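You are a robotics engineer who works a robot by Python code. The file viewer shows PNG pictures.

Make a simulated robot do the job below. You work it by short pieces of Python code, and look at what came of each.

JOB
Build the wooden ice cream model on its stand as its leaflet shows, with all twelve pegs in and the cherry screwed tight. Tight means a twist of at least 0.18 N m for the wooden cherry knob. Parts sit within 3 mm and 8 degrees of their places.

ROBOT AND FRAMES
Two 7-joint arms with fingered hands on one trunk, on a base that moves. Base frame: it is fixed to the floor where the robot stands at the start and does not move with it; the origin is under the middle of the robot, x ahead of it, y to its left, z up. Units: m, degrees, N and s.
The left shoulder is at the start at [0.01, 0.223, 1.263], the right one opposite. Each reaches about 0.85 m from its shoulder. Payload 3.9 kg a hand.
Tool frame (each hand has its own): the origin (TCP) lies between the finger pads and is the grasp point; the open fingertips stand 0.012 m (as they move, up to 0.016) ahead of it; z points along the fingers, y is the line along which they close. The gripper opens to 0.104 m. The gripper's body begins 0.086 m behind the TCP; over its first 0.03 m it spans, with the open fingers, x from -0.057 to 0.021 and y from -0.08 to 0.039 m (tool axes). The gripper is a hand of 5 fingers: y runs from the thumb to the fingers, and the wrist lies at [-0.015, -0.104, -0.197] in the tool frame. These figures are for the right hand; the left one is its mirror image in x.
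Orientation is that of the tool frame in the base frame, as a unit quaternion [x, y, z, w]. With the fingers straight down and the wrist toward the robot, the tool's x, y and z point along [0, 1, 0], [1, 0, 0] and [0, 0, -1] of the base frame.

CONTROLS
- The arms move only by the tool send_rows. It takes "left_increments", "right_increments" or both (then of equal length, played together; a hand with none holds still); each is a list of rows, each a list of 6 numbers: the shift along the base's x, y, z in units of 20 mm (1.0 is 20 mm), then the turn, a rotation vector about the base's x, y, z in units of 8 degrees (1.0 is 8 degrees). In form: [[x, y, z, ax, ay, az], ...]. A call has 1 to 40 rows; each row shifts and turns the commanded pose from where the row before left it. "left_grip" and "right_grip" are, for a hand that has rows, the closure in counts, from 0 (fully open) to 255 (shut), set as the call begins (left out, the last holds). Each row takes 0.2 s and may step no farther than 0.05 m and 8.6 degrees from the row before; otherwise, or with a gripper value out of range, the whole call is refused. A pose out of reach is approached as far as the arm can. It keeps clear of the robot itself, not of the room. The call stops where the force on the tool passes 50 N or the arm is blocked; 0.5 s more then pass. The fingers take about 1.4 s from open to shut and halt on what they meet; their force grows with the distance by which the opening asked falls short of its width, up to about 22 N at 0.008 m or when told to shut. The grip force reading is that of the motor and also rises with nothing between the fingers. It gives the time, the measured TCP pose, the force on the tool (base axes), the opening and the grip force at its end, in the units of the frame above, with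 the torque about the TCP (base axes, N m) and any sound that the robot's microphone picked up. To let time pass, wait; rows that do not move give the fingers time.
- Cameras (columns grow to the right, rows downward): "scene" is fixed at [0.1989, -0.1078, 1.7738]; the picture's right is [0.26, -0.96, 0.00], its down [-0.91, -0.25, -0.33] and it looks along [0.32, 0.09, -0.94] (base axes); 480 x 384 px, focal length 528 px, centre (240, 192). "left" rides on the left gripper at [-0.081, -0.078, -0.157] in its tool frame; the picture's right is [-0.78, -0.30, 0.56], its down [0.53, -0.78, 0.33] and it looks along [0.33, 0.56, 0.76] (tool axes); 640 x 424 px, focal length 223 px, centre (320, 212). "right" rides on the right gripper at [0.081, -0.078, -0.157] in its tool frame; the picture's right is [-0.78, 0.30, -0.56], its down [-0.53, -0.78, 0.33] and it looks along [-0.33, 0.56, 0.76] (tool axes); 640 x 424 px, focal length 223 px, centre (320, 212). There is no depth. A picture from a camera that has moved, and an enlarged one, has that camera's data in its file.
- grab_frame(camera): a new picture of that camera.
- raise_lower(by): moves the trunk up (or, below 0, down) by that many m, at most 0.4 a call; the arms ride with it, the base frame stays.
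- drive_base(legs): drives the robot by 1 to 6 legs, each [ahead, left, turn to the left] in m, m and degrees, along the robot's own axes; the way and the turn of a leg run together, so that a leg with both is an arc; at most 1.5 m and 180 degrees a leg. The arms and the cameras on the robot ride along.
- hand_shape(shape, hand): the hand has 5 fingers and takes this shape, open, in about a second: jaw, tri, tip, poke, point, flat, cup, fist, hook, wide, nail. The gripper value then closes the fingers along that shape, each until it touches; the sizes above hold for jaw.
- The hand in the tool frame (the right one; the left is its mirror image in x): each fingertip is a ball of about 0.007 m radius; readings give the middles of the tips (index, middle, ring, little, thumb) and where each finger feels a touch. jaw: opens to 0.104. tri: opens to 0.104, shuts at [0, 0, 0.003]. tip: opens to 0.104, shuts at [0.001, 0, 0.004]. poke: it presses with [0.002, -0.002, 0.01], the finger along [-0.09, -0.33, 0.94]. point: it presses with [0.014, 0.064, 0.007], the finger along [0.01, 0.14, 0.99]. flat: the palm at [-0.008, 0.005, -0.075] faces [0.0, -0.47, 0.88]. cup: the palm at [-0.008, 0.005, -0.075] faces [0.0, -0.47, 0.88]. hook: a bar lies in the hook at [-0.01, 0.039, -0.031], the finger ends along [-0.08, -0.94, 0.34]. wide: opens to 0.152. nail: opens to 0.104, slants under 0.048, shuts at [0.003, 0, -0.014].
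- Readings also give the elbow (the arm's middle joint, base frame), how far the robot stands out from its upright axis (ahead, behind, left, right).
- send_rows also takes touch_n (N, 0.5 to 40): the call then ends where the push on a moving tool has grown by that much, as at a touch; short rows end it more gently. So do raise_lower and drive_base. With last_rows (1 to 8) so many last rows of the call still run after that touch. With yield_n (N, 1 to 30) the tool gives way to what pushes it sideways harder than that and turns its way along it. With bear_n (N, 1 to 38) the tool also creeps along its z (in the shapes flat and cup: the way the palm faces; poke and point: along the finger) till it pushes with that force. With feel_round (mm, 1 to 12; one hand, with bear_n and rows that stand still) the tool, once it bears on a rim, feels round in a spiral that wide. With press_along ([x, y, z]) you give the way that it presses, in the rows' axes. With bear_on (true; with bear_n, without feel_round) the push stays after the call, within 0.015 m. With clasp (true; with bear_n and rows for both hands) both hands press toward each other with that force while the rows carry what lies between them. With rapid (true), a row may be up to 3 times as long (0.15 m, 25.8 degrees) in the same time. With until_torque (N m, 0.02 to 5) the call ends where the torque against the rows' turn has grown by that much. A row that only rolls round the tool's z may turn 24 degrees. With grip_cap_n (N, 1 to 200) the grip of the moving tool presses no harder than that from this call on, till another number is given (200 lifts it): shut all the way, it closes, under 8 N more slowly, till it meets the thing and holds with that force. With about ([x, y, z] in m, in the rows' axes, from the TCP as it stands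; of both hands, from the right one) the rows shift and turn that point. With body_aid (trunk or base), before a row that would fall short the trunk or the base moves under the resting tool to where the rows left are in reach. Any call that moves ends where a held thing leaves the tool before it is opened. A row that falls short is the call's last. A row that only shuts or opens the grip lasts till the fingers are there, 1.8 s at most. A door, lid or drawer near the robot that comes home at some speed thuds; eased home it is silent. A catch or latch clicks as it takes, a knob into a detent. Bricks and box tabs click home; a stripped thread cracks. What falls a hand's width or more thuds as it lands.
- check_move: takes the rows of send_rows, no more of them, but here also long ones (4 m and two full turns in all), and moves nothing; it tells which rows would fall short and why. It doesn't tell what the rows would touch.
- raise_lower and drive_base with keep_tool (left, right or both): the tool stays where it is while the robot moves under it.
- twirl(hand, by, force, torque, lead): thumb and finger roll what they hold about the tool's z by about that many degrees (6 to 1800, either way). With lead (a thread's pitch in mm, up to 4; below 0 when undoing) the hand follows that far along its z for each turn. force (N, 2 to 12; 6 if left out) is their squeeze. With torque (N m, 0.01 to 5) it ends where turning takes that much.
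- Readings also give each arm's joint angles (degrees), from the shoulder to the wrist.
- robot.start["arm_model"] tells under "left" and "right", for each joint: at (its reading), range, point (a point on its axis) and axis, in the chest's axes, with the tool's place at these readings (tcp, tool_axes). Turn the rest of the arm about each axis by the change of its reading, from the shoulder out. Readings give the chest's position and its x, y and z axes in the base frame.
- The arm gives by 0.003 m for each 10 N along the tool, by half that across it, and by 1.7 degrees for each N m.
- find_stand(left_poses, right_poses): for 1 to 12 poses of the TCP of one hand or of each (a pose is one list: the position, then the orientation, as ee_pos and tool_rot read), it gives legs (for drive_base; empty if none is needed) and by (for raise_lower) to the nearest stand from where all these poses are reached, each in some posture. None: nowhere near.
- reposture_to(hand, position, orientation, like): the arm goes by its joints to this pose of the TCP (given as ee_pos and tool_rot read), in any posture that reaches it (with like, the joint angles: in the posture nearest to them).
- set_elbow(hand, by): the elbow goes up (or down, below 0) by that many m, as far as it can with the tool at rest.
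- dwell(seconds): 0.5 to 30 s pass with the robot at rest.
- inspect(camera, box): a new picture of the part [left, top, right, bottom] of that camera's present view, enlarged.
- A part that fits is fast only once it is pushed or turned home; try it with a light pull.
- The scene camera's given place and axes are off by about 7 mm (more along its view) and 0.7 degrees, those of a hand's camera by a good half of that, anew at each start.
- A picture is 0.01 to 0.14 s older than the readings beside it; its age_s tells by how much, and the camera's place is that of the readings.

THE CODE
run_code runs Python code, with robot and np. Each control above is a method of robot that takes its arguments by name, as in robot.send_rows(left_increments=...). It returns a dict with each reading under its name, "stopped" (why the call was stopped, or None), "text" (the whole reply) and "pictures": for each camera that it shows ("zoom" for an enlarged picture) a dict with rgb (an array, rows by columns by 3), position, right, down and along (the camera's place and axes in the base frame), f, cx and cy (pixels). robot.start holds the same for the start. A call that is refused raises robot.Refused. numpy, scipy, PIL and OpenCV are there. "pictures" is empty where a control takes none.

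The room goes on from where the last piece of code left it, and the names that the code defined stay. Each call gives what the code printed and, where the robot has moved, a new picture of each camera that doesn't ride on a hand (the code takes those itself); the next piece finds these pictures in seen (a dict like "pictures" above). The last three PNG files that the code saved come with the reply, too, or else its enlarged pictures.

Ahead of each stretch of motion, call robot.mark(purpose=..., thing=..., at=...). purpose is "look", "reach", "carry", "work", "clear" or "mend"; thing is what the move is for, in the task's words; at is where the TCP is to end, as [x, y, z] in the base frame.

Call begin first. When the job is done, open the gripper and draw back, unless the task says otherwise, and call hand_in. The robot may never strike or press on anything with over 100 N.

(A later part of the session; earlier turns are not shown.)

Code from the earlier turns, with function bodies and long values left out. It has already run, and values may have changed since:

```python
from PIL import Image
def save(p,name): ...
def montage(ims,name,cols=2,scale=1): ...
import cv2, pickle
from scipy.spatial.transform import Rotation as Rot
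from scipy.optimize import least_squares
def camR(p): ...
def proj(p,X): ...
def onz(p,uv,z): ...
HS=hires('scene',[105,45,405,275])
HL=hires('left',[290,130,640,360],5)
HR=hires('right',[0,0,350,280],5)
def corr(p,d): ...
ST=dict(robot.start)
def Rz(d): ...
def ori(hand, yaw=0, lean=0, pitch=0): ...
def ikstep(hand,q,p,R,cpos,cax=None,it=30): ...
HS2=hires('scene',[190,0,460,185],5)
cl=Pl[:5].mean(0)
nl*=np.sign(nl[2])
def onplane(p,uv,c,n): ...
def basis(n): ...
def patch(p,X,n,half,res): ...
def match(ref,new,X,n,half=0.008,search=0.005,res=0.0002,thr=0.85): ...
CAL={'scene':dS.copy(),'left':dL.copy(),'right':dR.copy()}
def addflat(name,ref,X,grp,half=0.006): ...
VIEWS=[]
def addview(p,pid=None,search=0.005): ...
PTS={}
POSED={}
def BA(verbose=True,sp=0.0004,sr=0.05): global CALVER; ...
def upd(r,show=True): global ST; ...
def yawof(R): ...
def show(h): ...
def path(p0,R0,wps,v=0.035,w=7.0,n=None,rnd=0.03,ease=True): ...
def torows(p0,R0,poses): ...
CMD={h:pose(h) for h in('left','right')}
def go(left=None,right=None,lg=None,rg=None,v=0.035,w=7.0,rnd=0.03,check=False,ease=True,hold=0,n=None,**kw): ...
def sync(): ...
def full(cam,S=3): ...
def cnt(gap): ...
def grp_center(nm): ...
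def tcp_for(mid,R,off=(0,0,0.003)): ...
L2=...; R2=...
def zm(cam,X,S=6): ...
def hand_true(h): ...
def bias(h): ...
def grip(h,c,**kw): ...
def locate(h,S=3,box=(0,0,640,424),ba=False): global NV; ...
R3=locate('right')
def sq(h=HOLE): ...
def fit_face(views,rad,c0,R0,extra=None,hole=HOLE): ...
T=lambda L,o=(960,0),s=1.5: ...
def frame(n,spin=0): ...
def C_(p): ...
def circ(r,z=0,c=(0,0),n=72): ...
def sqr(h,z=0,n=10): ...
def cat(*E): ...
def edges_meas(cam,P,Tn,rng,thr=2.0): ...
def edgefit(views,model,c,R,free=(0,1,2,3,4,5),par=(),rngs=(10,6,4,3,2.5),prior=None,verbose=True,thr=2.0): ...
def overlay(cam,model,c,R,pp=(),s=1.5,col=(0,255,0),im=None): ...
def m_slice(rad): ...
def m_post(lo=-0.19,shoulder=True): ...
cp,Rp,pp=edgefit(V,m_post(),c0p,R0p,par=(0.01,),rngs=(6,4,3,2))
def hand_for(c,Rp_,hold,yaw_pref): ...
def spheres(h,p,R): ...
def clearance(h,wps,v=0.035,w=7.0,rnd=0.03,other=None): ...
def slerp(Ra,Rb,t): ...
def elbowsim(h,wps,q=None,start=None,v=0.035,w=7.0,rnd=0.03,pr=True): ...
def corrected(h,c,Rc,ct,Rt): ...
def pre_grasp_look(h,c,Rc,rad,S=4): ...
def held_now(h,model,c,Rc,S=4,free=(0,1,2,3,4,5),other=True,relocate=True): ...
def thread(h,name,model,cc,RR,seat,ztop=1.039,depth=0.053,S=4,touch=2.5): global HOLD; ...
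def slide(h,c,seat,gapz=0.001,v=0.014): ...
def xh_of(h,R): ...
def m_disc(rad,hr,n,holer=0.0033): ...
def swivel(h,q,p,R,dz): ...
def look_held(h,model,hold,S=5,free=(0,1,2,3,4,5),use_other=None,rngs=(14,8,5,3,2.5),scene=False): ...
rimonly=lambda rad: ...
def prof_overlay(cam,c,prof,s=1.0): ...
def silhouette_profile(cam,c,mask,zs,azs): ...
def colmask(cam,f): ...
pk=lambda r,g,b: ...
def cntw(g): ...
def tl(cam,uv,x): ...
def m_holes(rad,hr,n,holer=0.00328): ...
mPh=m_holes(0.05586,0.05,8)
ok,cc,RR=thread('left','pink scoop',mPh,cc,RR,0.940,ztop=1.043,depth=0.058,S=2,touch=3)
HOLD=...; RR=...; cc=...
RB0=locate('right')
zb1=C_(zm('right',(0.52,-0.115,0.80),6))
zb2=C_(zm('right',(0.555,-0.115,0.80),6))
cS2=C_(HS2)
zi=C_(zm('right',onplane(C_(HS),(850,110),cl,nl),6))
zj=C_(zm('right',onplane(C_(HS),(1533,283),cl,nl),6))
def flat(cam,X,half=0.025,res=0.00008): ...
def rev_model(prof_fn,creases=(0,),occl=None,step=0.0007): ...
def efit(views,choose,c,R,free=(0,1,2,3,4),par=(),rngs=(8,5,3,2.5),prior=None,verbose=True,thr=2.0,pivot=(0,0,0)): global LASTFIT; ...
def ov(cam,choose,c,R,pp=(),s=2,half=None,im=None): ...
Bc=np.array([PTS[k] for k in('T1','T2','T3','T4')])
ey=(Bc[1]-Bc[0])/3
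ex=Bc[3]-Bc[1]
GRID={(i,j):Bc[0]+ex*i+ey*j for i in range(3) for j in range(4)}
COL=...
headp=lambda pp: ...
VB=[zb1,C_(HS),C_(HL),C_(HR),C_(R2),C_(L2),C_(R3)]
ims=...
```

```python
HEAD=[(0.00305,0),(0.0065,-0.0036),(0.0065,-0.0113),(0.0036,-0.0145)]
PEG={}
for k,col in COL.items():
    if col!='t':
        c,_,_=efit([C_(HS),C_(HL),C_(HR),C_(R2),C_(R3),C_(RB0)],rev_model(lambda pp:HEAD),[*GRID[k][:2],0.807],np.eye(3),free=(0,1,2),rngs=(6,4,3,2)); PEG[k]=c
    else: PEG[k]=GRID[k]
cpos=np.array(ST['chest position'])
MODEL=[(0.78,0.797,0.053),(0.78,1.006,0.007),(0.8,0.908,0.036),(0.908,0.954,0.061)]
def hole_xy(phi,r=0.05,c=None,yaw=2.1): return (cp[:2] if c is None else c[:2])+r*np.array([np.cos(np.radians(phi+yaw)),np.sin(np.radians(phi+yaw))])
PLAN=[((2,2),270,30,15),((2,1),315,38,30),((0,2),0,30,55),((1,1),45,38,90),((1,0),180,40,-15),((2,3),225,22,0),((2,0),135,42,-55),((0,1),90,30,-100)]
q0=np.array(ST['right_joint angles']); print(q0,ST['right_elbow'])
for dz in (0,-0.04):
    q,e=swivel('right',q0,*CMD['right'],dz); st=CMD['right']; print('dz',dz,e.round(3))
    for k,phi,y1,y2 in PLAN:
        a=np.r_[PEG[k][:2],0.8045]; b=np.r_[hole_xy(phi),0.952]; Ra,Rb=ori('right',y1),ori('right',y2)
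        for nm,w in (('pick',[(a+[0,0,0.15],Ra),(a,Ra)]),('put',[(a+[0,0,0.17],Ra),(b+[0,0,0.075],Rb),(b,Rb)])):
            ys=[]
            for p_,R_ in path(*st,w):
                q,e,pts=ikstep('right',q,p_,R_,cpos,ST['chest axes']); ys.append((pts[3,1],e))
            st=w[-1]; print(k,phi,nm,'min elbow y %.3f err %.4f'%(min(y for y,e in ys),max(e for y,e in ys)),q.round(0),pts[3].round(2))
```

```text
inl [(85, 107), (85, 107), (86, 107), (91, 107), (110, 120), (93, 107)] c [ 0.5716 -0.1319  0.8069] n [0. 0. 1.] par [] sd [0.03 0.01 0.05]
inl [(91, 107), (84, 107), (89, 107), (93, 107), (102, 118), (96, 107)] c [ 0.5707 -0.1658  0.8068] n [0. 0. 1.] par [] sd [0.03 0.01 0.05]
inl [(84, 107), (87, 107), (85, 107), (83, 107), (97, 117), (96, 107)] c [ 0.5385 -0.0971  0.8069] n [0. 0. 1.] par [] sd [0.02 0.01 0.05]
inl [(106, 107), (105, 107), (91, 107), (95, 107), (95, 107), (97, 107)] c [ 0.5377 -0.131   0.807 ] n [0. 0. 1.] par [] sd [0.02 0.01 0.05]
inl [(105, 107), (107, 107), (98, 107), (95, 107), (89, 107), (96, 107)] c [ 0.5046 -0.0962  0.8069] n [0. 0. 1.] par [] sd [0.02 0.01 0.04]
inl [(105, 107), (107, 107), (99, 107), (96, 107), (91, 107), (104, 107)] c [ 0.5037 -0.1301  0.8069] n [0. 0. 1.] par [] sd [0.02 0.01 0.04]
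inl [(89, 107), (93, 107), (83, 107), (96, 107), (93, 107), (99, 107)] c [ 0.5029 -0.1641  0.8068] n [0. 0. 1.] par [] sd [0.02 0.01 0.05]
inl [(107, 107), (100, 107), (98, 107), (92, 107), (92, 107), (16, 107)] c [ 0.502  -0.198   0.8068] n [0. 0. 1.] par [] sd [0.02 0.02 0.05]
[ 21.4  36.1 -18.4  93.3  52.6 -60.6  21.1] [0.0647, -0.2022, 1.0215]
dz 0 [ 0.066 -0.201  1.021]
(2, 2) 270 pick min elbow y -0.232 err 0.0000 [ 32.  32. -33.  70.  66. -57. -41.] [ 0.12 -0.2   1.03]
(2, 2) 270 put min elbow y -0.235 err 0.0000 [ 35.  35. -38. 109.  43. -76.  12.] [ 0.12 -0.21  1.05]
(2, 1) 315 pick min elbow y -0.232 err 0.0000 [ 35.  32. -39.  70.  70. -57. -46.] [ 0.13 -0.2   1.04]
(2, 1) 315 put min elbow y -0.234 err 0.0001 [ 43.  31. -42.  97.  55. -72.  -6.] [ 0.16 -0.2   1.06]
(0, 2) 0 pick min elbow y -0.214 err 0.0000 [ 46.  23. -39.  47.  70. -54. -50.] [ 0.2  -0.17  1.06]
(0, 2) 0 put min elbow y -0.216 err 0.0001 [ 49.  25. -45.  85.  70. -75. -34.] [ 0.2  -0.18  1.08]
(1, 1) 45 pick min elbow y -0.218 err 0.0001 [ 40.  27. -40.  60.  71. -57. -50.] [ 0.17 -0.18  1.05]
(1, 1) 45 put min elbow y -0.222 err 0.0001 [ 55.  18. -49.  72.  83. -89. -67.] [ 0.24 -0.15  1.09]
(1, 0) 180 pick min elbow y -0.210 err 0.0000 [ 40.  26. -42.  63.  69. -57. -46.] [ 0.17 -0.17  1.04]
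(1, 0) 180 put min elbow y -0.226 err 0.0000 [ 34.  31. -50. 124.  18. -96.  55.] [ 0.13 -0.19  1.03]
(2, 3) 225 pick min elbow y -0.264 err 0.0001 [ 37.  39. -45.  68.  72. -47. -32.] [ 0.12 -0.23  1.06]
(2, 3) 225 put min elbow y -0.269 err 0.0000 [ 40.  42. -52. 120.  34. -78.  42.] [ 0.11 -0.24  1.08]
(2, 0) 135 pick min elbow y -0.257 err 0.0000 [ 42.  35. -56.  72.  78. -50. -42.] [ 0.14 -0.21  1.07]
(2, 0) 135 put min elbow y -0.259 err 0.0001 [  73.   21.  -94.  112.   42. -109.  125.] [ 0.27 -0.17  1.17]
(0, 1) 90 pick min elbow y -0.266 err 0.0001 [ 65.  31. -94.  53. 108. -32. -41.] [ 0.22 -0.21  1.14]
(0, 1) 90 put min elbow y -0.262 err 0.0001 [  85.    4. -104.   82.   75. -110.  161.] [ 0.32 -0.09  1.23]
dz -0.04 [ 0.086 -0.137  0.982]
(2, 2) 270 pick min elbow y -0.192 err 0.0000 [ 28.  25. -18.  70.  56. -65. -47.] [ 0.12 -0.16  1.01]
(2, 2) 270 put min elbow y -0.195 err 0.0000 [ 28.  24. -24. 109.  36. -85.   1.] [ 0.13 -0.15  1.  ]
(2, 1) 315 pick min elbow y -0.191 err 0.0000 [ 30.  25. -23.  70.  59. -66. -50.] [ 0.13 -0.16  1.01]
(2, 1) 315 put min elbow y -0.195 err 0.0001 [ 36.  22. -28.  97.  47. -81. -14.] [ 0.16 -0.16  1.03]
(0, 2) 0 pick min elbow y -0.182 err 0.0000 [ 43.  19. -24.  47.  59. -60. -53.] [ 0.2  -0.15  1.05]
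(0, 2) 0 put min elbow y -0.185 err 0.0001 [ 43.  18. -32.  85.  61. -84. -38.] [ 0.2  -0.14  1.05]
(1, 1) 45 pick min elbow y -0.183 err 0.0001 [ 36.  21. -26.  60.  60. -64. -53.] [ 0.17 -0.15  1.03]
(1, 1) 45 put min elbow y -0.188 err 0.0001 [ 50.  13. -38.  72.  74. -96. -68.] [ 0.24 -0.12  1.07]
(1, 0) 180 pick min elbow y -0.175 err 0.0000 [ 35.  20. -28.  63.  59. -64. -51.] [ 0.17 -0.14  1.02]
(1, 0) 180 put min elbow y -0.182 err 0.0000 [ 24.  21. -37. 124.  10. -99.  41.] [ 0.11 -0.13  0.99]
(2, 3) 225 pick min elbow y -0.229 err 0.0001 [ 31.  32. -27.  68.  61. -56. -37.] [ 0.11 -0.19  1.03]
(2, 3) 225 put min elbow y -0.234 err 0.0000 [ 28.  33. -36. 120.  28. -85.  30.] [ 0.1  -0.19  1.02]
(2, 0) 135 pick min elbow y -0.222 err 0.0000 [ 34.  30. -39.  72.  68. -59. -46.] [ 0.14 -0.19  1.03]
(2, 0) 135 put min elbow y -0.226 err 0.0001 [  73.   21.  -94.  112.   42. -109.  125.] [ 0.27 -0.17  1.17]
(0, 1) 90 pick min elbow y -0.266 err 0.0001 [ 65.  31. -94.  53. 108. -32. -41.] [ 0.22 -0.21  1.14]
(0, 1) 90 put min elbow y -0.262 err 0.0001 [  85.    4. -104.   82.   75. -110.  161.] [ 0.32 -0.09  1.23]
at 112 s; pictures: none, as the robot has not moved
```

```python
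robot.mark(purpose='clear',thing='pink scoop',at=[0.54,0.25,0.92])
grip('left',0)
r=upd(robot.set_elbow(hand='right',by=-0.05)); show('right'); print(ST['right_joint angles'])
p0,R0c=CMD['left']; LW=((0.54,0.25,0.92),ori('left',-20,33))
wl=[(p0+[-0.005,0.06,0.015],R0c),(p0+[0.01,0.13,0.015],R0c),LW]
k=(2,2); Ra=ori('right',30); a=np.r_[PEG[k][:2],0.8045]
wr=[(a+[0,0,0.06],Ra),(a+[0,0,0.028],Ra)]
clearance('left',wl,rnd=0.015); clearance('right',wr,rnd=0.015); q=elbowsim('right',wr,rnd=0.015)
robot.mark(purpose='reach',thing='white peg',at=a.tolist())
r=go(left=wl,right=wr,rg=cnt(0.022),v=0.03,rnd=0.015,hold=1)
LV=locate('left'); RV=locate('right'); print(bias('right'),ST['right_fingertips'])
p,R=hand_true('right')
Z=[C_(zm('right',p+R@[0,0,0.005],4)),C_(zm('left',p+R@[0,0,-0.03],4)),C_(zm('scene',p+R@[0,0,-0.05],3)),C_(zm('left',(cp[0],cp[1],0.95),3))]
montage([z['rgb'] for z in Z],'a.png',2,1.5)
```

```text
t 112.9 stopped: None
   left_mean force: [-0.24, -0.65, -0.51] | right_mean force: [0.08, -0.15, -0.09] | left joints allow a turn about the tool's z of: [360.0, -90.0] | stops so far: 1
left [ 0.4828 -0.0037  0.9292] yaw 4.28 z [ 0.034 -0.403 -0.915] F [0.0, 0.1, -0.1] T [0.0, 0.03, 0.01] gap 0.1517 grip 0.1 elbow [0.4589, 0.3623, 1.185]
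[[-0.0065, 0.082, -0.0139], [0.0104, 0.0824, -0.013], [0.0269, 0.0832, -0.0162], [0.0448, 0.0753, -0.0349], [0.0004, -0.084, -0.0157]]
t 113.9 stopped: None
   stops so far: 1
right [ 0.4901 -0.1528  0.8971] yaw -15.22 z [ 0.106  0.417 -0.903] F [-0.5, -0.7, 0.1] T [-0.01, 0.0, 0.02] gap 0.0858 grip 0.0 elbow [0.0907, -0.1249, 0.9781]
[18.5, 19.1, 1.0, 93.3, 41.8, -74.4, 7.3]
left {'model': (-0.015, 9, 0), 'wall': (0.293, 0, 0), 'table': (0.14, 9, 17), 'leaf': (0.157, 11, 11), 'other': (0.046, 0, 0)}
right {'model': (0.07, 0, 18), 'wall': (0.047, 2, 12), 'table': (0.061, 12, 18), 'leaf': (0.097, 11, 18), 'other': (0.042, 0, 0)}
elbow y [-0.126 -0.132 -0.139 -0.146 -0.151 -0.156 -0.16  -0.164 -0.166 -0.161
 -0.159] 
end q [ 29.  24. -15.  74.  54. -70. -45.] elbow [ 0.126 -0.159  1.008] max err 0.0
t 117.3 stopped: None
   left joints allow a turn about the tool's z of: [360.0, -170.0] | right joints allow a turn about the tool's z of: [180.0, -60.0] | stops so far: 1
left [0.5382 0.2493 0.9207] yaw -19.81 z [-0.185 -0.508 -0.841] F [0.2, 0.1, -0.1] T [0.0, -0.01, -0.01] gap 0.1518 grip 0.0 elbow [0.403, 0.6448, 1.2401]
   off [-1.8 -0.7  0.7] [0.32 0.02 0.19]
right [ 0.5024 -0.1652  0.8309] yaw 29.9 z [-0.008  0.007 -1.   ] F [-0.1, -0.2, -0.1] T [0.0, -0.01, 0.03] gap 0.0194 grip 0.1 elbow [0.1291, -0.1579, 1.0092]
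   off [-0.5 -1.1 -1.6] [ 0.39  0.44 -0.1 ]
L50 n 56 med px 0.05 [ 0.32 -0.2   0.14] [ 0.09  0.1  -0.05]
R51 n 42 med px 0.05 [-0.38 -0.72 -0.03] [ 0.02 -0.06 -0.07]
[-0.00051257 -0.00016478 -0.00162835] [[0.0008, 0.0169, 0.0038], [-0.0089, -0.0031, -0.0475], [-0.0248, -0.0066, -0.0553], [-0.0359, -0.008, -0.0616], [0.0, -0.0197, 0.003]]
at 117 s; pictures: scene, a.png
```

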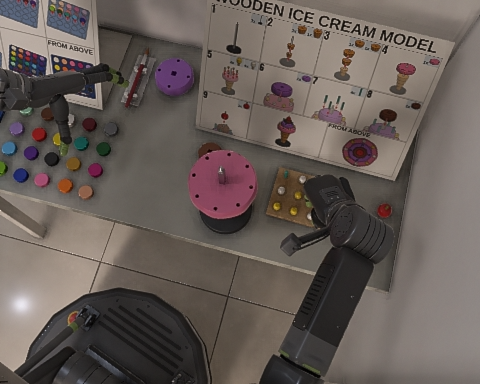

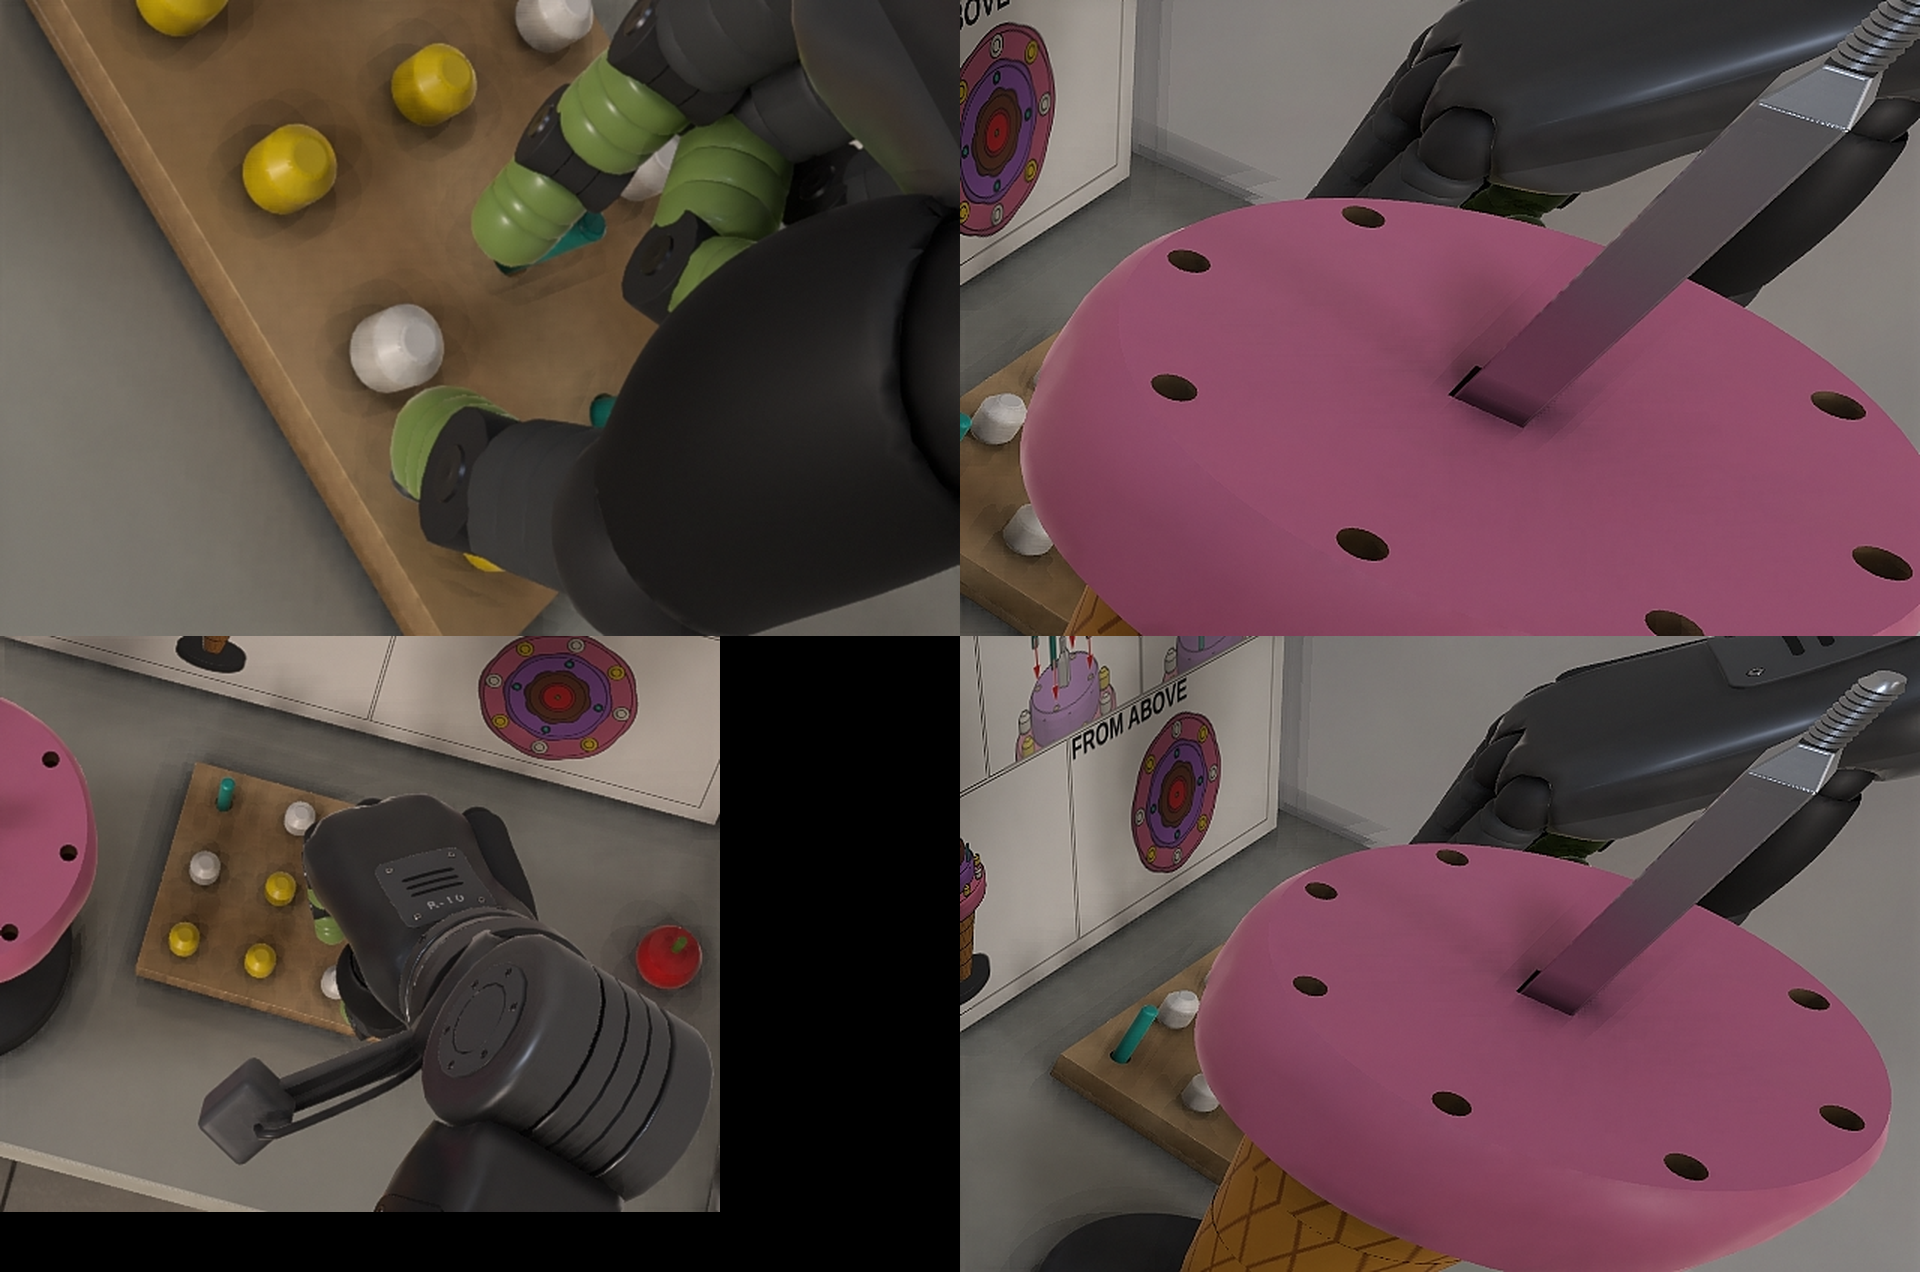

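```python
def handeye():
    D=[]
    for v in VIEWS:
        pid=str(v['pid'])
        if pid=='S' or pid not in POSED or len(v['obs'])<25 or any(d[0]==pid for d in D): continue
        raw=v['p']; h=raw['cam']; c=corr(raw,CAL[h]+POSED[pid]); n=int(pid[1:])
        D.append((pid,h,raw,c,0 if n==0 else 1 if n<=15 else 2))
    def f(x):
        r=[]
        for pid,h,raw,c,ep in D:
            m=corr(raw,x[:6] if h=='left' else x[6:12]); Wr=Rot.from_rotvec(x[15:18]+[0,0,x[18+3*ep+2]]).as_matrix()
            pm=Wr@(m['position']-[0.45,0,1])+[0.45,0,1]+x[12:15]+[x[18+3*ep],x[19+3*ep],0]
            r+=list((pm-c['position'])/0.0006)+list(Rot.from_matrix(Wr@camR(m).T@camR(c)).as_rotvec()/np.radians(0.06))
        return np.r_[r,x[18:]/0.001]
    s=least_squares(f,np.r_[CAL['left'],CAL['right'],np.zeros(15)],x_scale=1e-3,loss='soft_l1'); sd=np.sqrt(np.diag(np.linalg.inv(s.jac.T@s.jac)))
    print(len(D),'rms',np.sqrt((s.fun[:-9].reshape(-1,6)**2).mean(0)).round(2))
    for nm,i in(('left',0),('right',6),('W',12)): print(nm,(s.x[i:i+3]*1e3).round(2),np.degrees(s.x[i+3:i+6]).round(3),'sd',(sd[i:i+3]*1e3).round(2), 'old',(CAL.get(nm,np.zeros(6))[:3]*1e3).round(2))
    print((s.x[18:]*1e3).round(2)); return s.x
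x=handeye()
for h,new in(('left',x[:6]),('right',x[6:12])):
    for pid in POSED:
        if pid[0]==h[0].upper(): POSED[pid]=POSED[pid]+CAL[h]-new
    CAL[h]=new.copy()
p,R=hand_true('right'); print(bias('right'))
im=cv2.resize(Z[0]['rgb'],None,fx=2.5,fy=2.5,interpolation=cv2.INTER_CUBIC)
def ball(cam,X,r,im,s,col=(255,0,255)):
    d=X-cam['position']; d/=np.linalg.norm(d); a=np.cross(d,[0,0,1]); a/=np.linalg.norm(a); b=np.cross(d,a); t=np.arange(48)*np.pi/24
    for u in proj(cam,X+r*(np.cos(t)[:,None]*a+np.sin(t)[:,None]*b)): cv2.circle(im,(int(u[0]*s),int(u[1]*s)),1,col,-1)
for i in (0,4): ball(Z[0],p+R@np.array(ST['right_fingertips'][i]),0.007,im,2.5)
Image.fromarray(im[200:1000,450:1250]).save('a.png')
print('wrist edge',onz(Z[2],np.array([712,1075-636])/1.5,p[2]+0.2),p+R@[-0.015,-0.104,-0.197])
cpk2,Rpk2,_=edgefit([Z[3],C_(zm('scene',(cp[0],cp[1],0.94),4.5))],mPh,(cp[0],cp[1],0.94),Rz(2))
```

```text
44 rms [0.99 0.95 0.82 0.85 0.67 0.75]
left [-2.38 -6.54  2.83] [ 0.021  0.01  -0.162] sd [0.42 0.44 0.77] old [-1.45 -5.75  3.12]
right [-1.2  -3.22 -4.81] [-0.056  0.192  0.104] sd [0.36 0.41 0.81] old [-1.38 -2.35 -4.18]
W [-0.5  -0.21 -1.06] [ 0.037 -0.003 -0.036] sd [0.71 0.68 0.78] old [0. 0. 0.]
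[ 0.08 -0.06 -0.43 -0.19  0.02  0.33  0.1   0.03  0.08]
[-0.00050905 -0.00076125 -0.00247337]
wrist edge [ 0.43105222 -0.27655689  1.03002663] [ 0.42126539 -0.23120943  1.02717915]
inl 293 / 344 c [4.797e-01 8.000e-04 9.398e-01] n [-1.e-04 -1.e-03  1.e+00] yaw 2.43 par [] sd [0.02 0.02 0.02 0.03 0.03 0.03]
at 117 s; pictures: a.png
```

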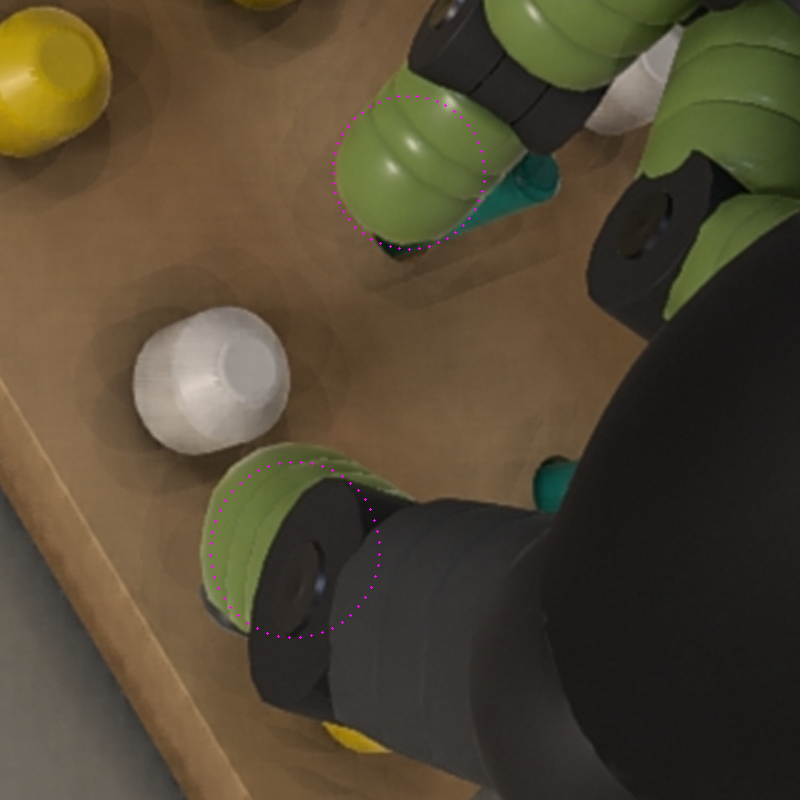

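```python
Wz=np.array([0,0,-0.001])
b=bias('right'); tg=np.r_[PEG[k][:2],0.8008]-Ra@np.array([0,0,0.0035])-b
r=go(right=[(tg+[0,0,0.015],Ra),(tg,Ra)],v=0.008,rnd=0.003,hold=1)
def tipsoff(h,X):
    p,R=hand_true(h); m=p+R@np.array([0,0,0.0035]); d=m-X
    print('tips mid - target: across %.2f along %.2f z %.2f'%(d@R[:,0]*1e3,d@R[:,1]*1e3,d[2]*1e3),'bias',((p-CMD[h][0])*1e3).round(1)); return d
locate('right'); d=tipsoff('right',np.r_[PEG[k][:2],0.8008])
save(zm('right',PEG[k],5),'a.png')
```

```text
t 118.8 stopped: None
   right joints allow a turn about the tool's z of: [170.0, -50.0] | stops so far: 1
right [ 0.5032 -0.1646  0.8056] yaw 29.9 z [-0.008  0.007 -1.   ] F [0.4, 0.7, 0.7] T [0.0, -0.01, 0.0] gap 0.0194 grip 0.0 elbow [0.1275, -0.1514, 1.0067]
   off [-0.2 -1.3 -1.2] [ 0.39  0.44 -0.1 ]
R52 n 38 med px 0.05 [-1.25  0.31  0.43] [0.01 0.03 0.09]
tips mid - target: across 0.07 along -0.30 z 0.21 bias [-0.8 -0.9 -2.3]
at 119 s; pictures: scene, a.png
```

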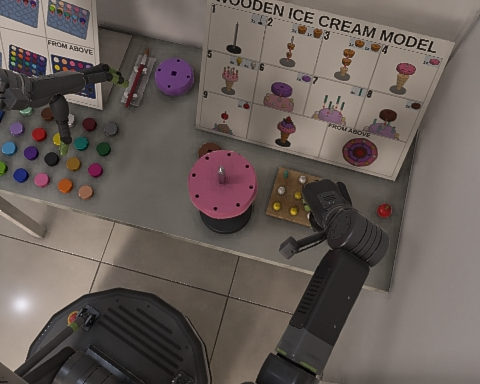

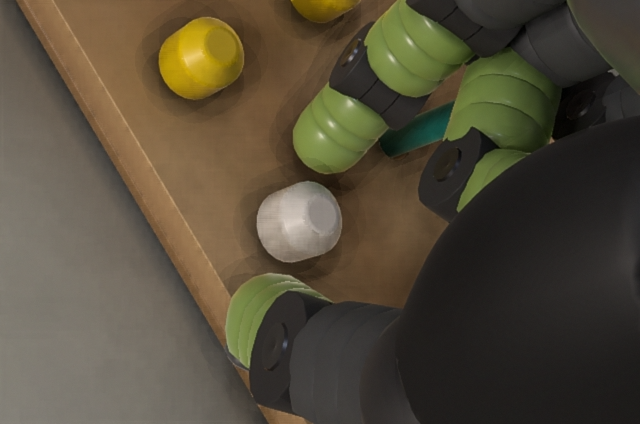

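```python
r=grip('right',cnt(0.005),grip_cap_n=6)
PK=(cpk2,Rpk2)
def hole_at(phi,r=0.05): return PK[0]+PK[1]@np.array([r*np.cos(np.radians(phi)),r*np.sin(np.radians(phi)),0])
if ST['right_grasp_force']>2 and ST['right_finger_gap']>0.006:
    p,R=hand_true('right'); HB=(R.T@(PEG[k]-p),R.T)
    Rb=ori('right',15); H=hole_at(270); b=np.array([0.0,-0.0005,-0.0012])
    ph=H+[0,0,0.029]-Rb@HB[0]-b
    p0,R0c=CMD['right']
    wps=[(p0+[0,0,0.035],R0c),((0.49,-0.12,0.955),slerp(R0c,Rb,0.7)),(ph+[0,-0.02,0.014],Rb),(ph+[0,0,0.006],Rb),(ph,Rb)]
    clearance('right',wps,rnd=0.01); elbowsim('right',wps,rnd=0.01)
    robot.mark(purpose='carry',thing='white peg',at=(ph-[0,0,0.014]).tolist())
    r=go(right=wps,rnd=0.01,v=0.026,hold=1)
    locate('right'); locate('left'); p,R=hand_true('right'); print(bias('right'))
    c=p+R@HB[0]; Z=[C_(zm('right',c-[0,0,0.015],6)),C_(zm('left',c-[0,0,0.012],6)),C_(zm('scene',c,6)),C_(zm('left',c+[0,0,0.03],2.5))]
    montage([z['rgb'] for z in Z],'a.png',2,1.5)
```

```text
t 120.0 stopped: None
   left_mean force: [-0.05, 0.01, 0.2] | right_mean force: [0.12, -0.06, 0.23] | right_touch: [[0.0005, 0.0046, 0.0037], -, -, -, [0.0, -0.0071, 0.0037]] | right joints allow a turn about the tool's z of: [170.0, -50.0] | stops so far: 1
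right [ 0.503  -0.1645  0.8055] yaw 29.9 z [-0.008  0.007 -1.   ] F [-0.1, -0.1, 0.1] T [-0.01, 0.04, -0.01] gap 0.0082 grip 6.1 elbow [0.1275, -0.1514, 1.0067]
[[0.0021, 0.0097, 0.0039], [-0.009, -0.0031, -0.0514], [-0.0247, -0.0072, -0.0594], [-0.0357, -0.0087, -0.0663], [0.0, -0.0124, 0.0036]]
right {'model': (0.022, 12, 15), 'wall': (0.049, 2, 1), 'table': (0.039, 12, 0), 'leaf': (0.086, 11, 0), 'other': (0.232, 0, 15)}
elbow y [-0.153 -0.159 -0.161 -0.162 -0.163 -0.158 -0.147 -0.136 -0.134] 
end q [ 28.  20. -19. 109.  34. -90.  -2.] elbow [ 0.135 -0.134  0.998] max err 0.0001
t 122.8 stopped: None
   right_touch: [[0.0016, 0.0062, 0.0037], -, -, -, [0.0002, -0.0073, 0.0032]] | right joints allow a turn about the tool's z of: [90.0, -180.0] | stops so far: 1
right [ 0.4807 -0.0493  0.9666] yaw 14.95 z [-0.007  0.008 -1.   ] F [1.0, 0.5, 0.0] T [0.0, -0.02, 0.0] gap 0.0091 grip 6.0 elbow [0.1363, -0.1329, 0.9978]
   off [-0.9 -0.7 -0.9] [ 0.44  0.38 -0.05]
R53 n 39 med px 0.04 [-1.69  0.26  0.34] [ 0.01 -0.03  0.01]
L54 n 57 med px 0.04 [1.25 0.54 0.35] [0.06 0.06 0.  ]
[-0.00172644  0.00028945 -0.00226628]
at 123 s; pictures: scene, a.png
```

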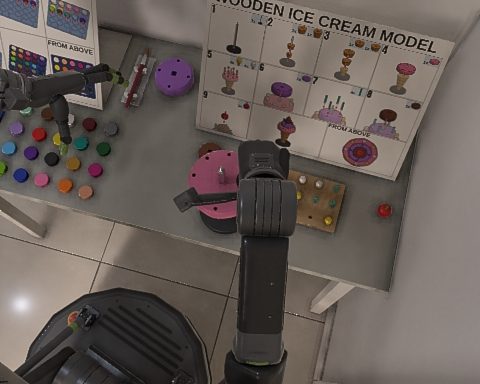

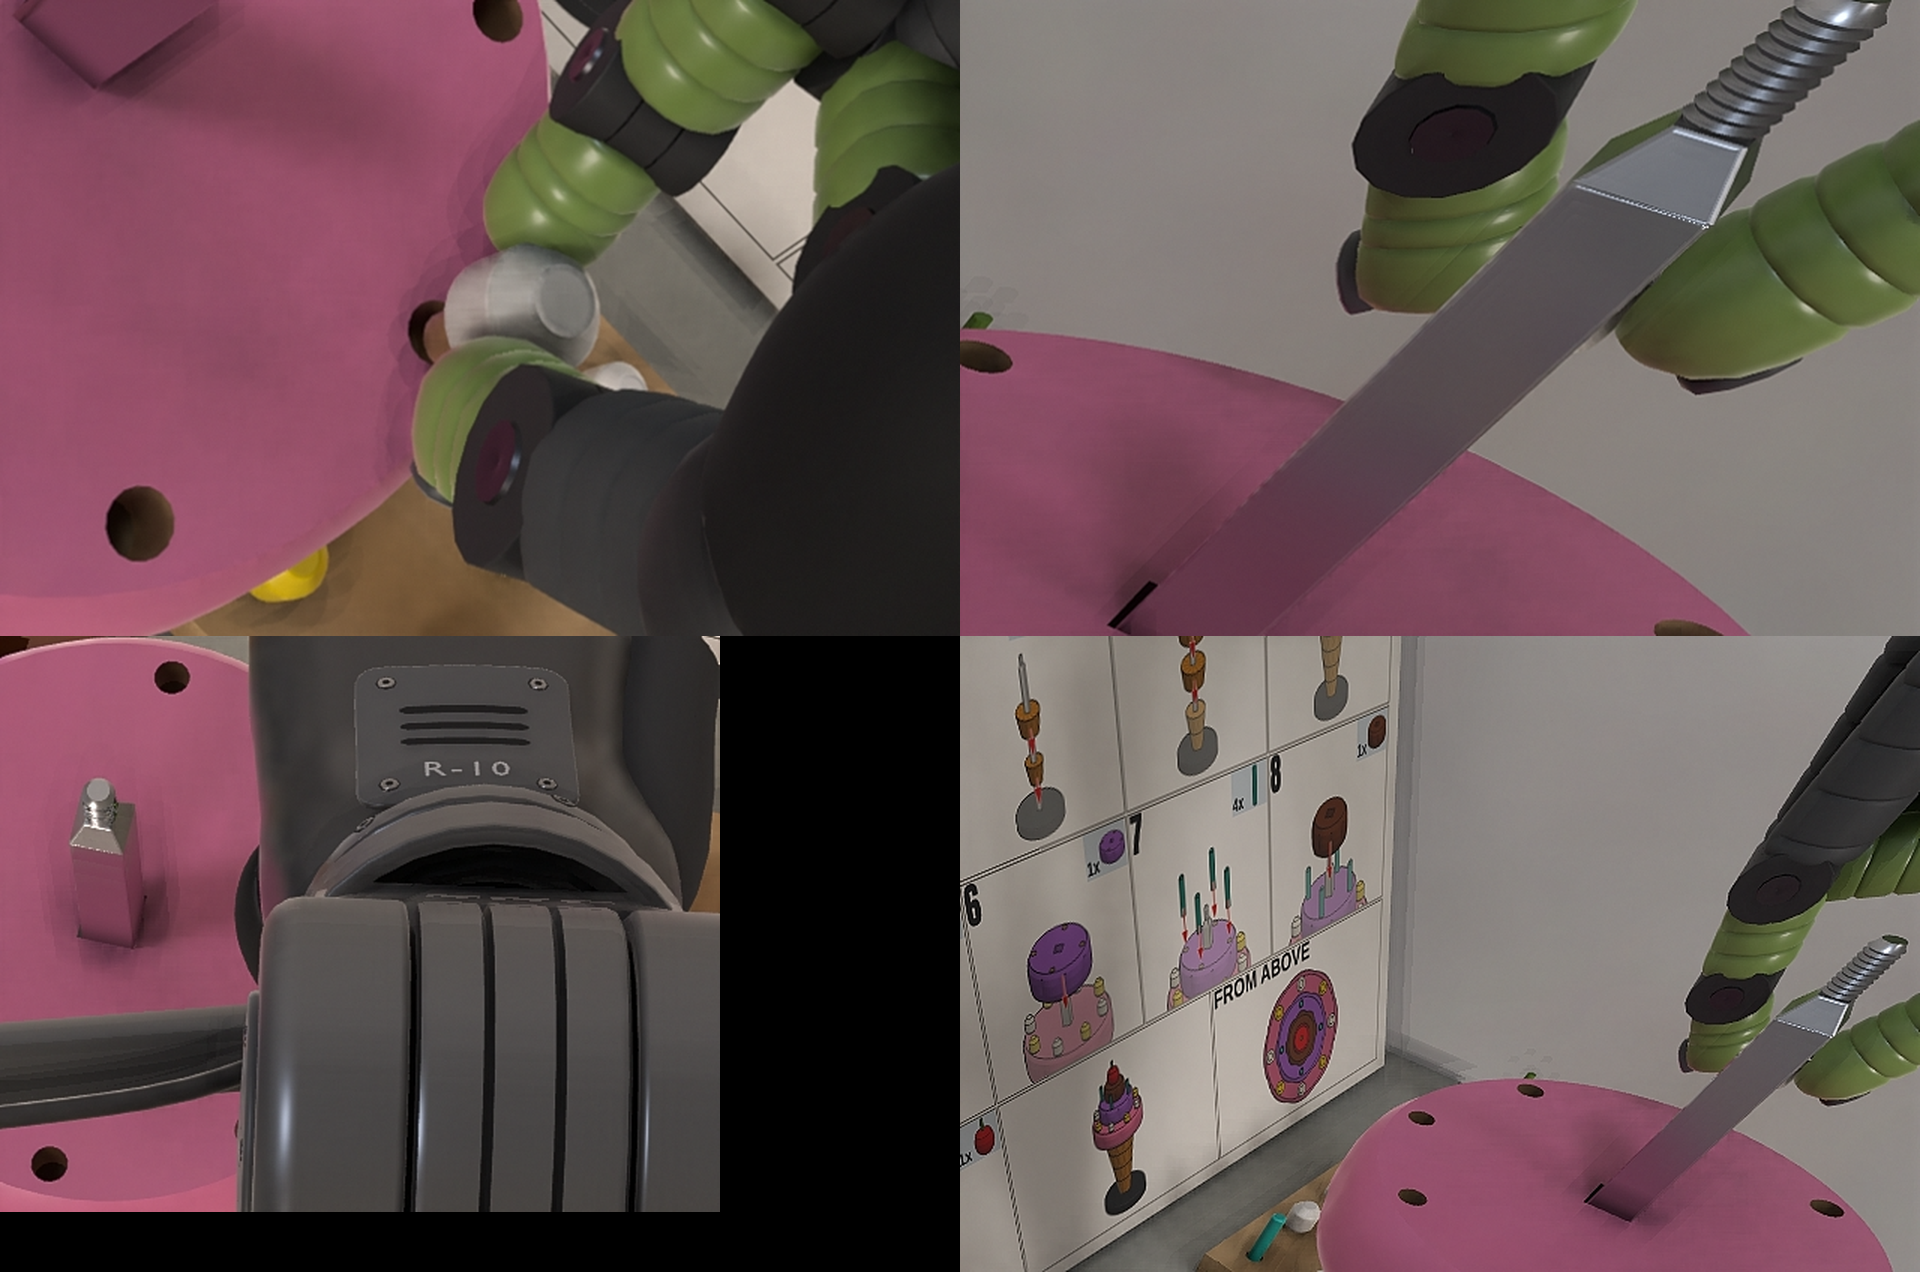

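```python
LW=((0.452,0.235,0.915),ori('left',-14,34))
robot.mark(purpose='look',thing='pegs and holes of the pink scoop',at=list(LW[0]))
elbowsim('left',[LW]); clearance('left',[LW])
r=go(left=[LW],v=0.03,hold=1)
locate('right'); locate('left'); p,R=hand_true('right'); print(bias('right'))
c=p+R@HB[0]; Z=[C_(zm('right',c-[0,0,0.015],6)),C_(zm('left',c-[0,0,0.012],6)),C_(zm('left',c+[0,0,0.04],2))]
montage([z['rgb'] for z in Z],'a.png',2,1.5)
```

```text
elbow y [0.647 0.653 0.657 0.657 0.656] 
end q [  69.   61. -110.  129.    3.  -42.  124.] elbow [0.388 0.656 1.193] max err 0.0
left {'model': (0.169, 11, 7), 'wall': (0.572, 11, 7), 'table': (0.134, 9, 7), 'leaf': (0.175, 11, 0), 'other': (0.201, 0, 7)}
t 124.2 stopped: None
   right_touch: [[0.0023, 0.006, 0.0039], -, -, -, [0.0023, -0.0073, 0.0028]] | left joints allow a turn about the tool's z of: [360.0, -100.0] | stops so far: 1
left [0.4511 0.2351 0.9166] yaw -13.76 z [-0.128 -0.541 -0.831] F [-0.4, -0.8, 0.0] T [-0.01, 0.02, 0.0] gap 0.1518 grip 0.0 elbow [0.3898, 0.6528, 1.1972]
   off [-0.9  0.1  1.6] [ 0.16 -0.32  0.24]
R55 n 39 med px 0.05 [-1.69  0.16  0.37] [ 0.01 -0.03  0.01]
L56 n 51 med px 0.04 [ 1.05 -0.25  0.94] [ 0.05 -0.07  0.03]
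[-0.00183793  0.00024145 -0.00194686]
at 124 s; pictures: scene, a.png
```

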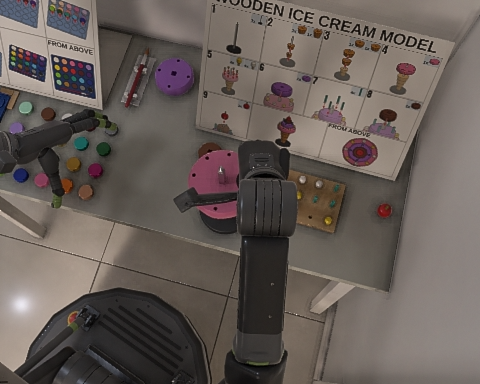

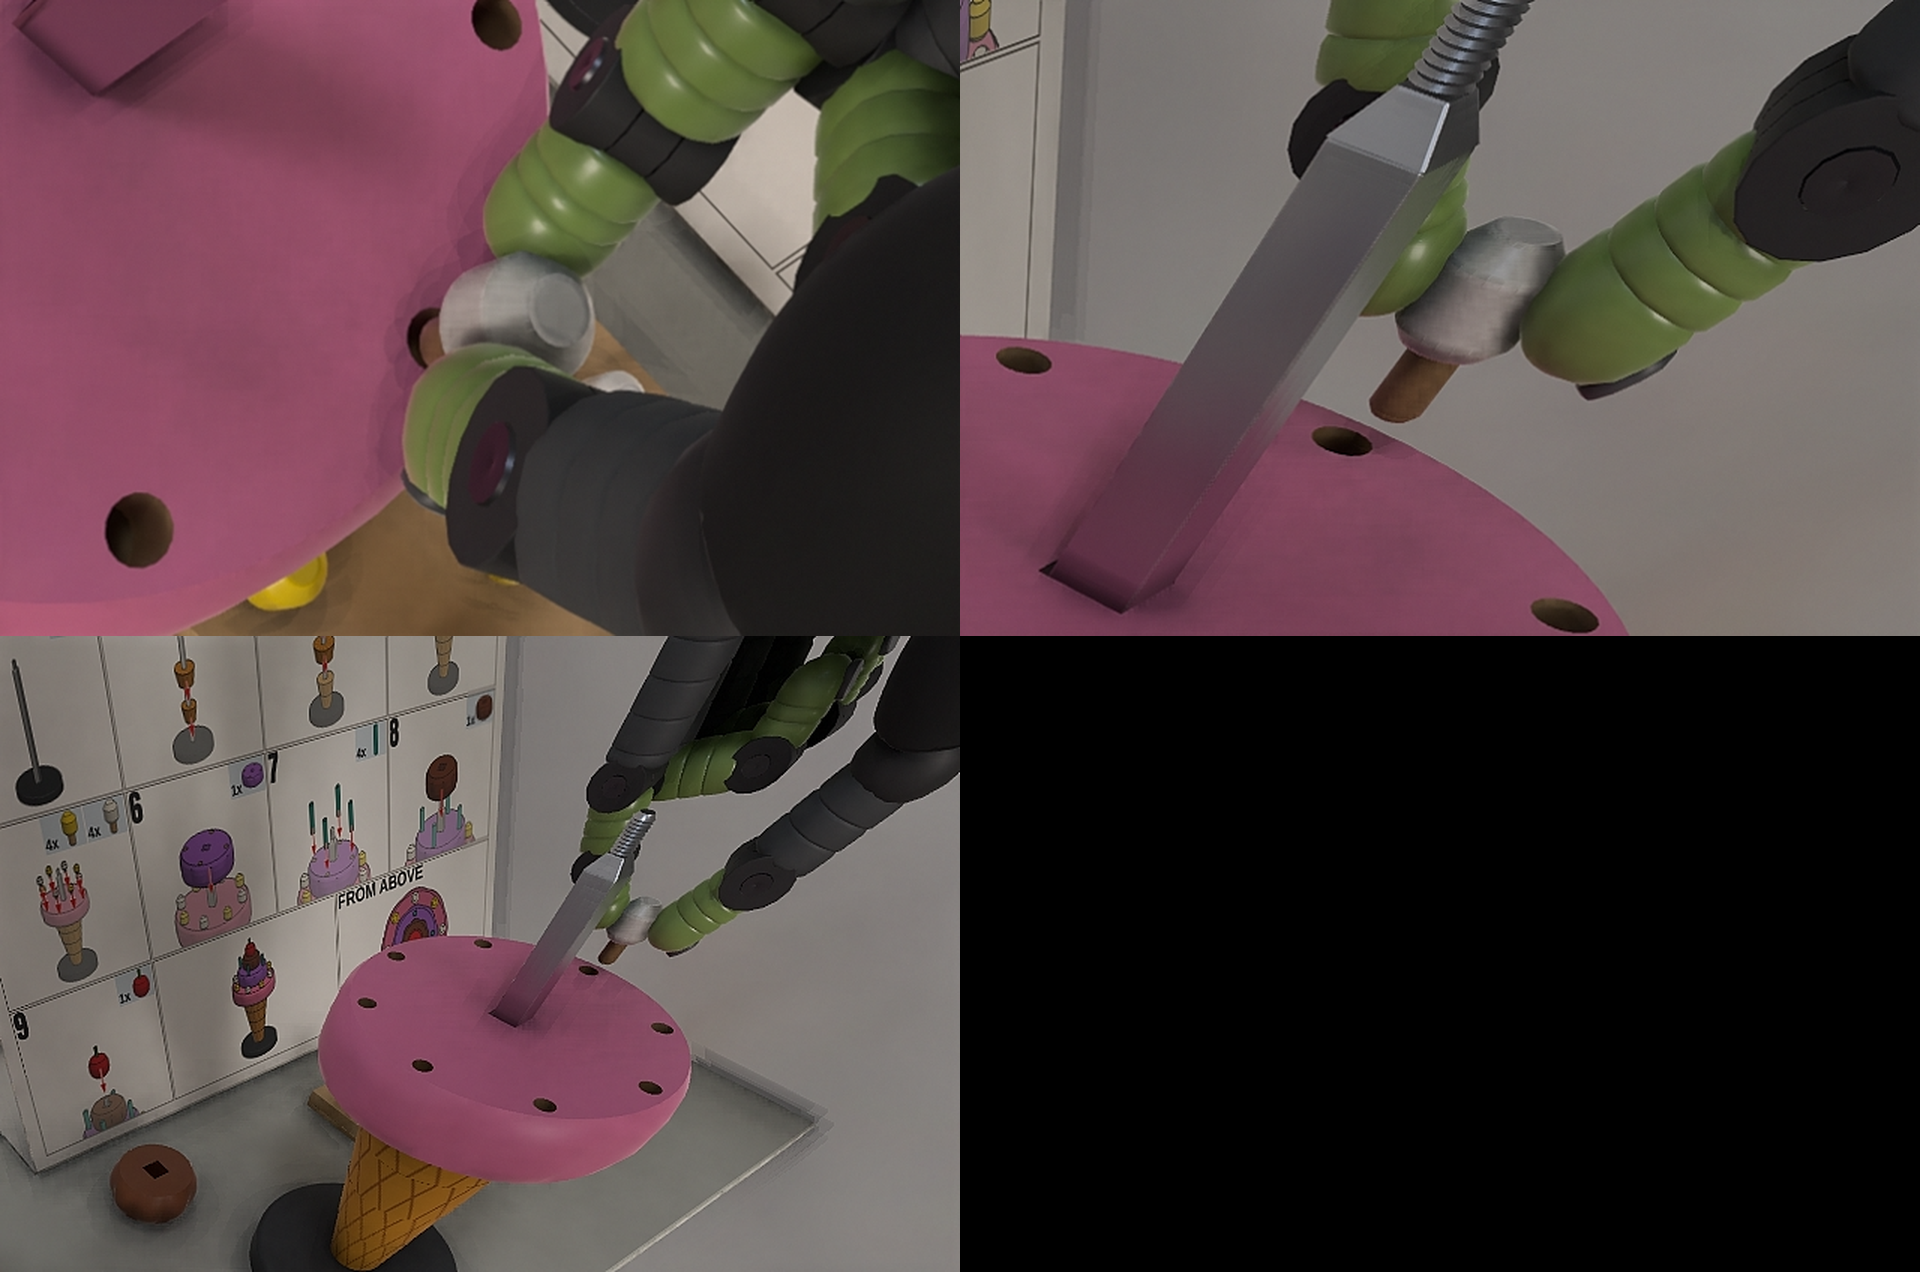

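```python
def seg_dist(P,D,A,B):
    """distance of rays P+tD (t>0) to segment AB"""
    best=np.full(len(P),9.)
    for u in np.linspace(0,1,12):
        Q=A+(B-A)*u-P; t=np.maximum((Q*D).sum(1),0); best=np.minimum(best,np.linalg.norm(Q-D*t[:,None],axis=1))
    return best
def make_occl(h,p,R,halfw,extra=()):
    s=1 if h=='right' else -1
    T=lambda v:p+R@(np.array(v)*[s,1,1])
    caps=[(T((0.001,halfw+0.0062,0.0037)),T((0.002,halfw+0.014,-0.012)),0.0078),(T((0.002,halfw+0.014,-0.012)),T((0.002,halfw+0.022,-0.032)),0.0105),
          (T((0,-halfw-0.0075,0.003)),T((0,-halfw-0.011,-0.02)),0.0086),(T((0,-halfw-0.012,-0.02)),T((0,-0.035,-0.05)),0.0115),
          (np.r_[cp[:2],0.93],np.r_[cp[:2],0.99],0.0074),(np.r_[cp[:2],0.99],np.r_[cp[:2],1.005],0.0037)]+list(extra)
    def occl(cam,P):
        D=cam['position']-P; D/=np.linalg.norm(D,axis=1)[:,None]; o=np.zeros(len(P),bool)
        for A,B,r_ in caps: o|=seg_dist(P,D,A,B)<r_
        return o
    return occl
beadp=lambda pp:HEAD[:3]+[(0.0036,-0.0143),(pp[1],-0.01435),(pp[1],-pp[0]+0.0007),(pp[1]-0.0006,-pp[0])]
ch=rev_model(beadp,occl=make_occl('right',p,R,0.0065),step=0.0005)
cb,Rb_,pp=efit(Z[:2],ch,c,np.eye(3),par=(0.024,0.003),rngs=(12,8,5,3,2),pivot=(0,0,-0.007))
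montage([ov(v,ch,cb,Rb_,pp,s=3,half=350) for v in Z[:2]],'a.png',2)
def fit_pink():
    global PK
    V=[C_(zm('left',PK[0],3)),C_(zm('right',PK[0],2.2))]
    c_,R_,_=edgefit(V,mPh,PK[0],PK[1],rngs=(5,3,2)); PK=(c_,R_); return V
V=fit_pink()
tip=cb+Rb_@[0,0,-pp[0]]; print('stem tip - hole',((tip-hole_at(270))*1e3).round(2),'in hand',(R.T@(cb-p)*1e3).round(2),(HB[0]*1e3).round(2))
```

```text
inl [(76, 106), (99, 148)] c [ 0.4783 -0.0482  0.9677] n [-0.022 -0.012  1.   ] par [22.29  2.9 ] sd [0.02 0.02 0.03 0.18 0.12]
inl 301 / 344 c [4.797e-01 9.000e-04 9.399e-01] n [ 5.0e-04 -1.4e-03  1.0e+00] yaw 2.41 par [] sd [0.02 0.04 0.03 0.03 0.03 0.04]
stem tip - hole [-3.07  1.12  5.65] in hand [ 0.52 -1.45 -2.14] [-0.1   0.23 -2.37]
at 124 s; pictures: a.png
```

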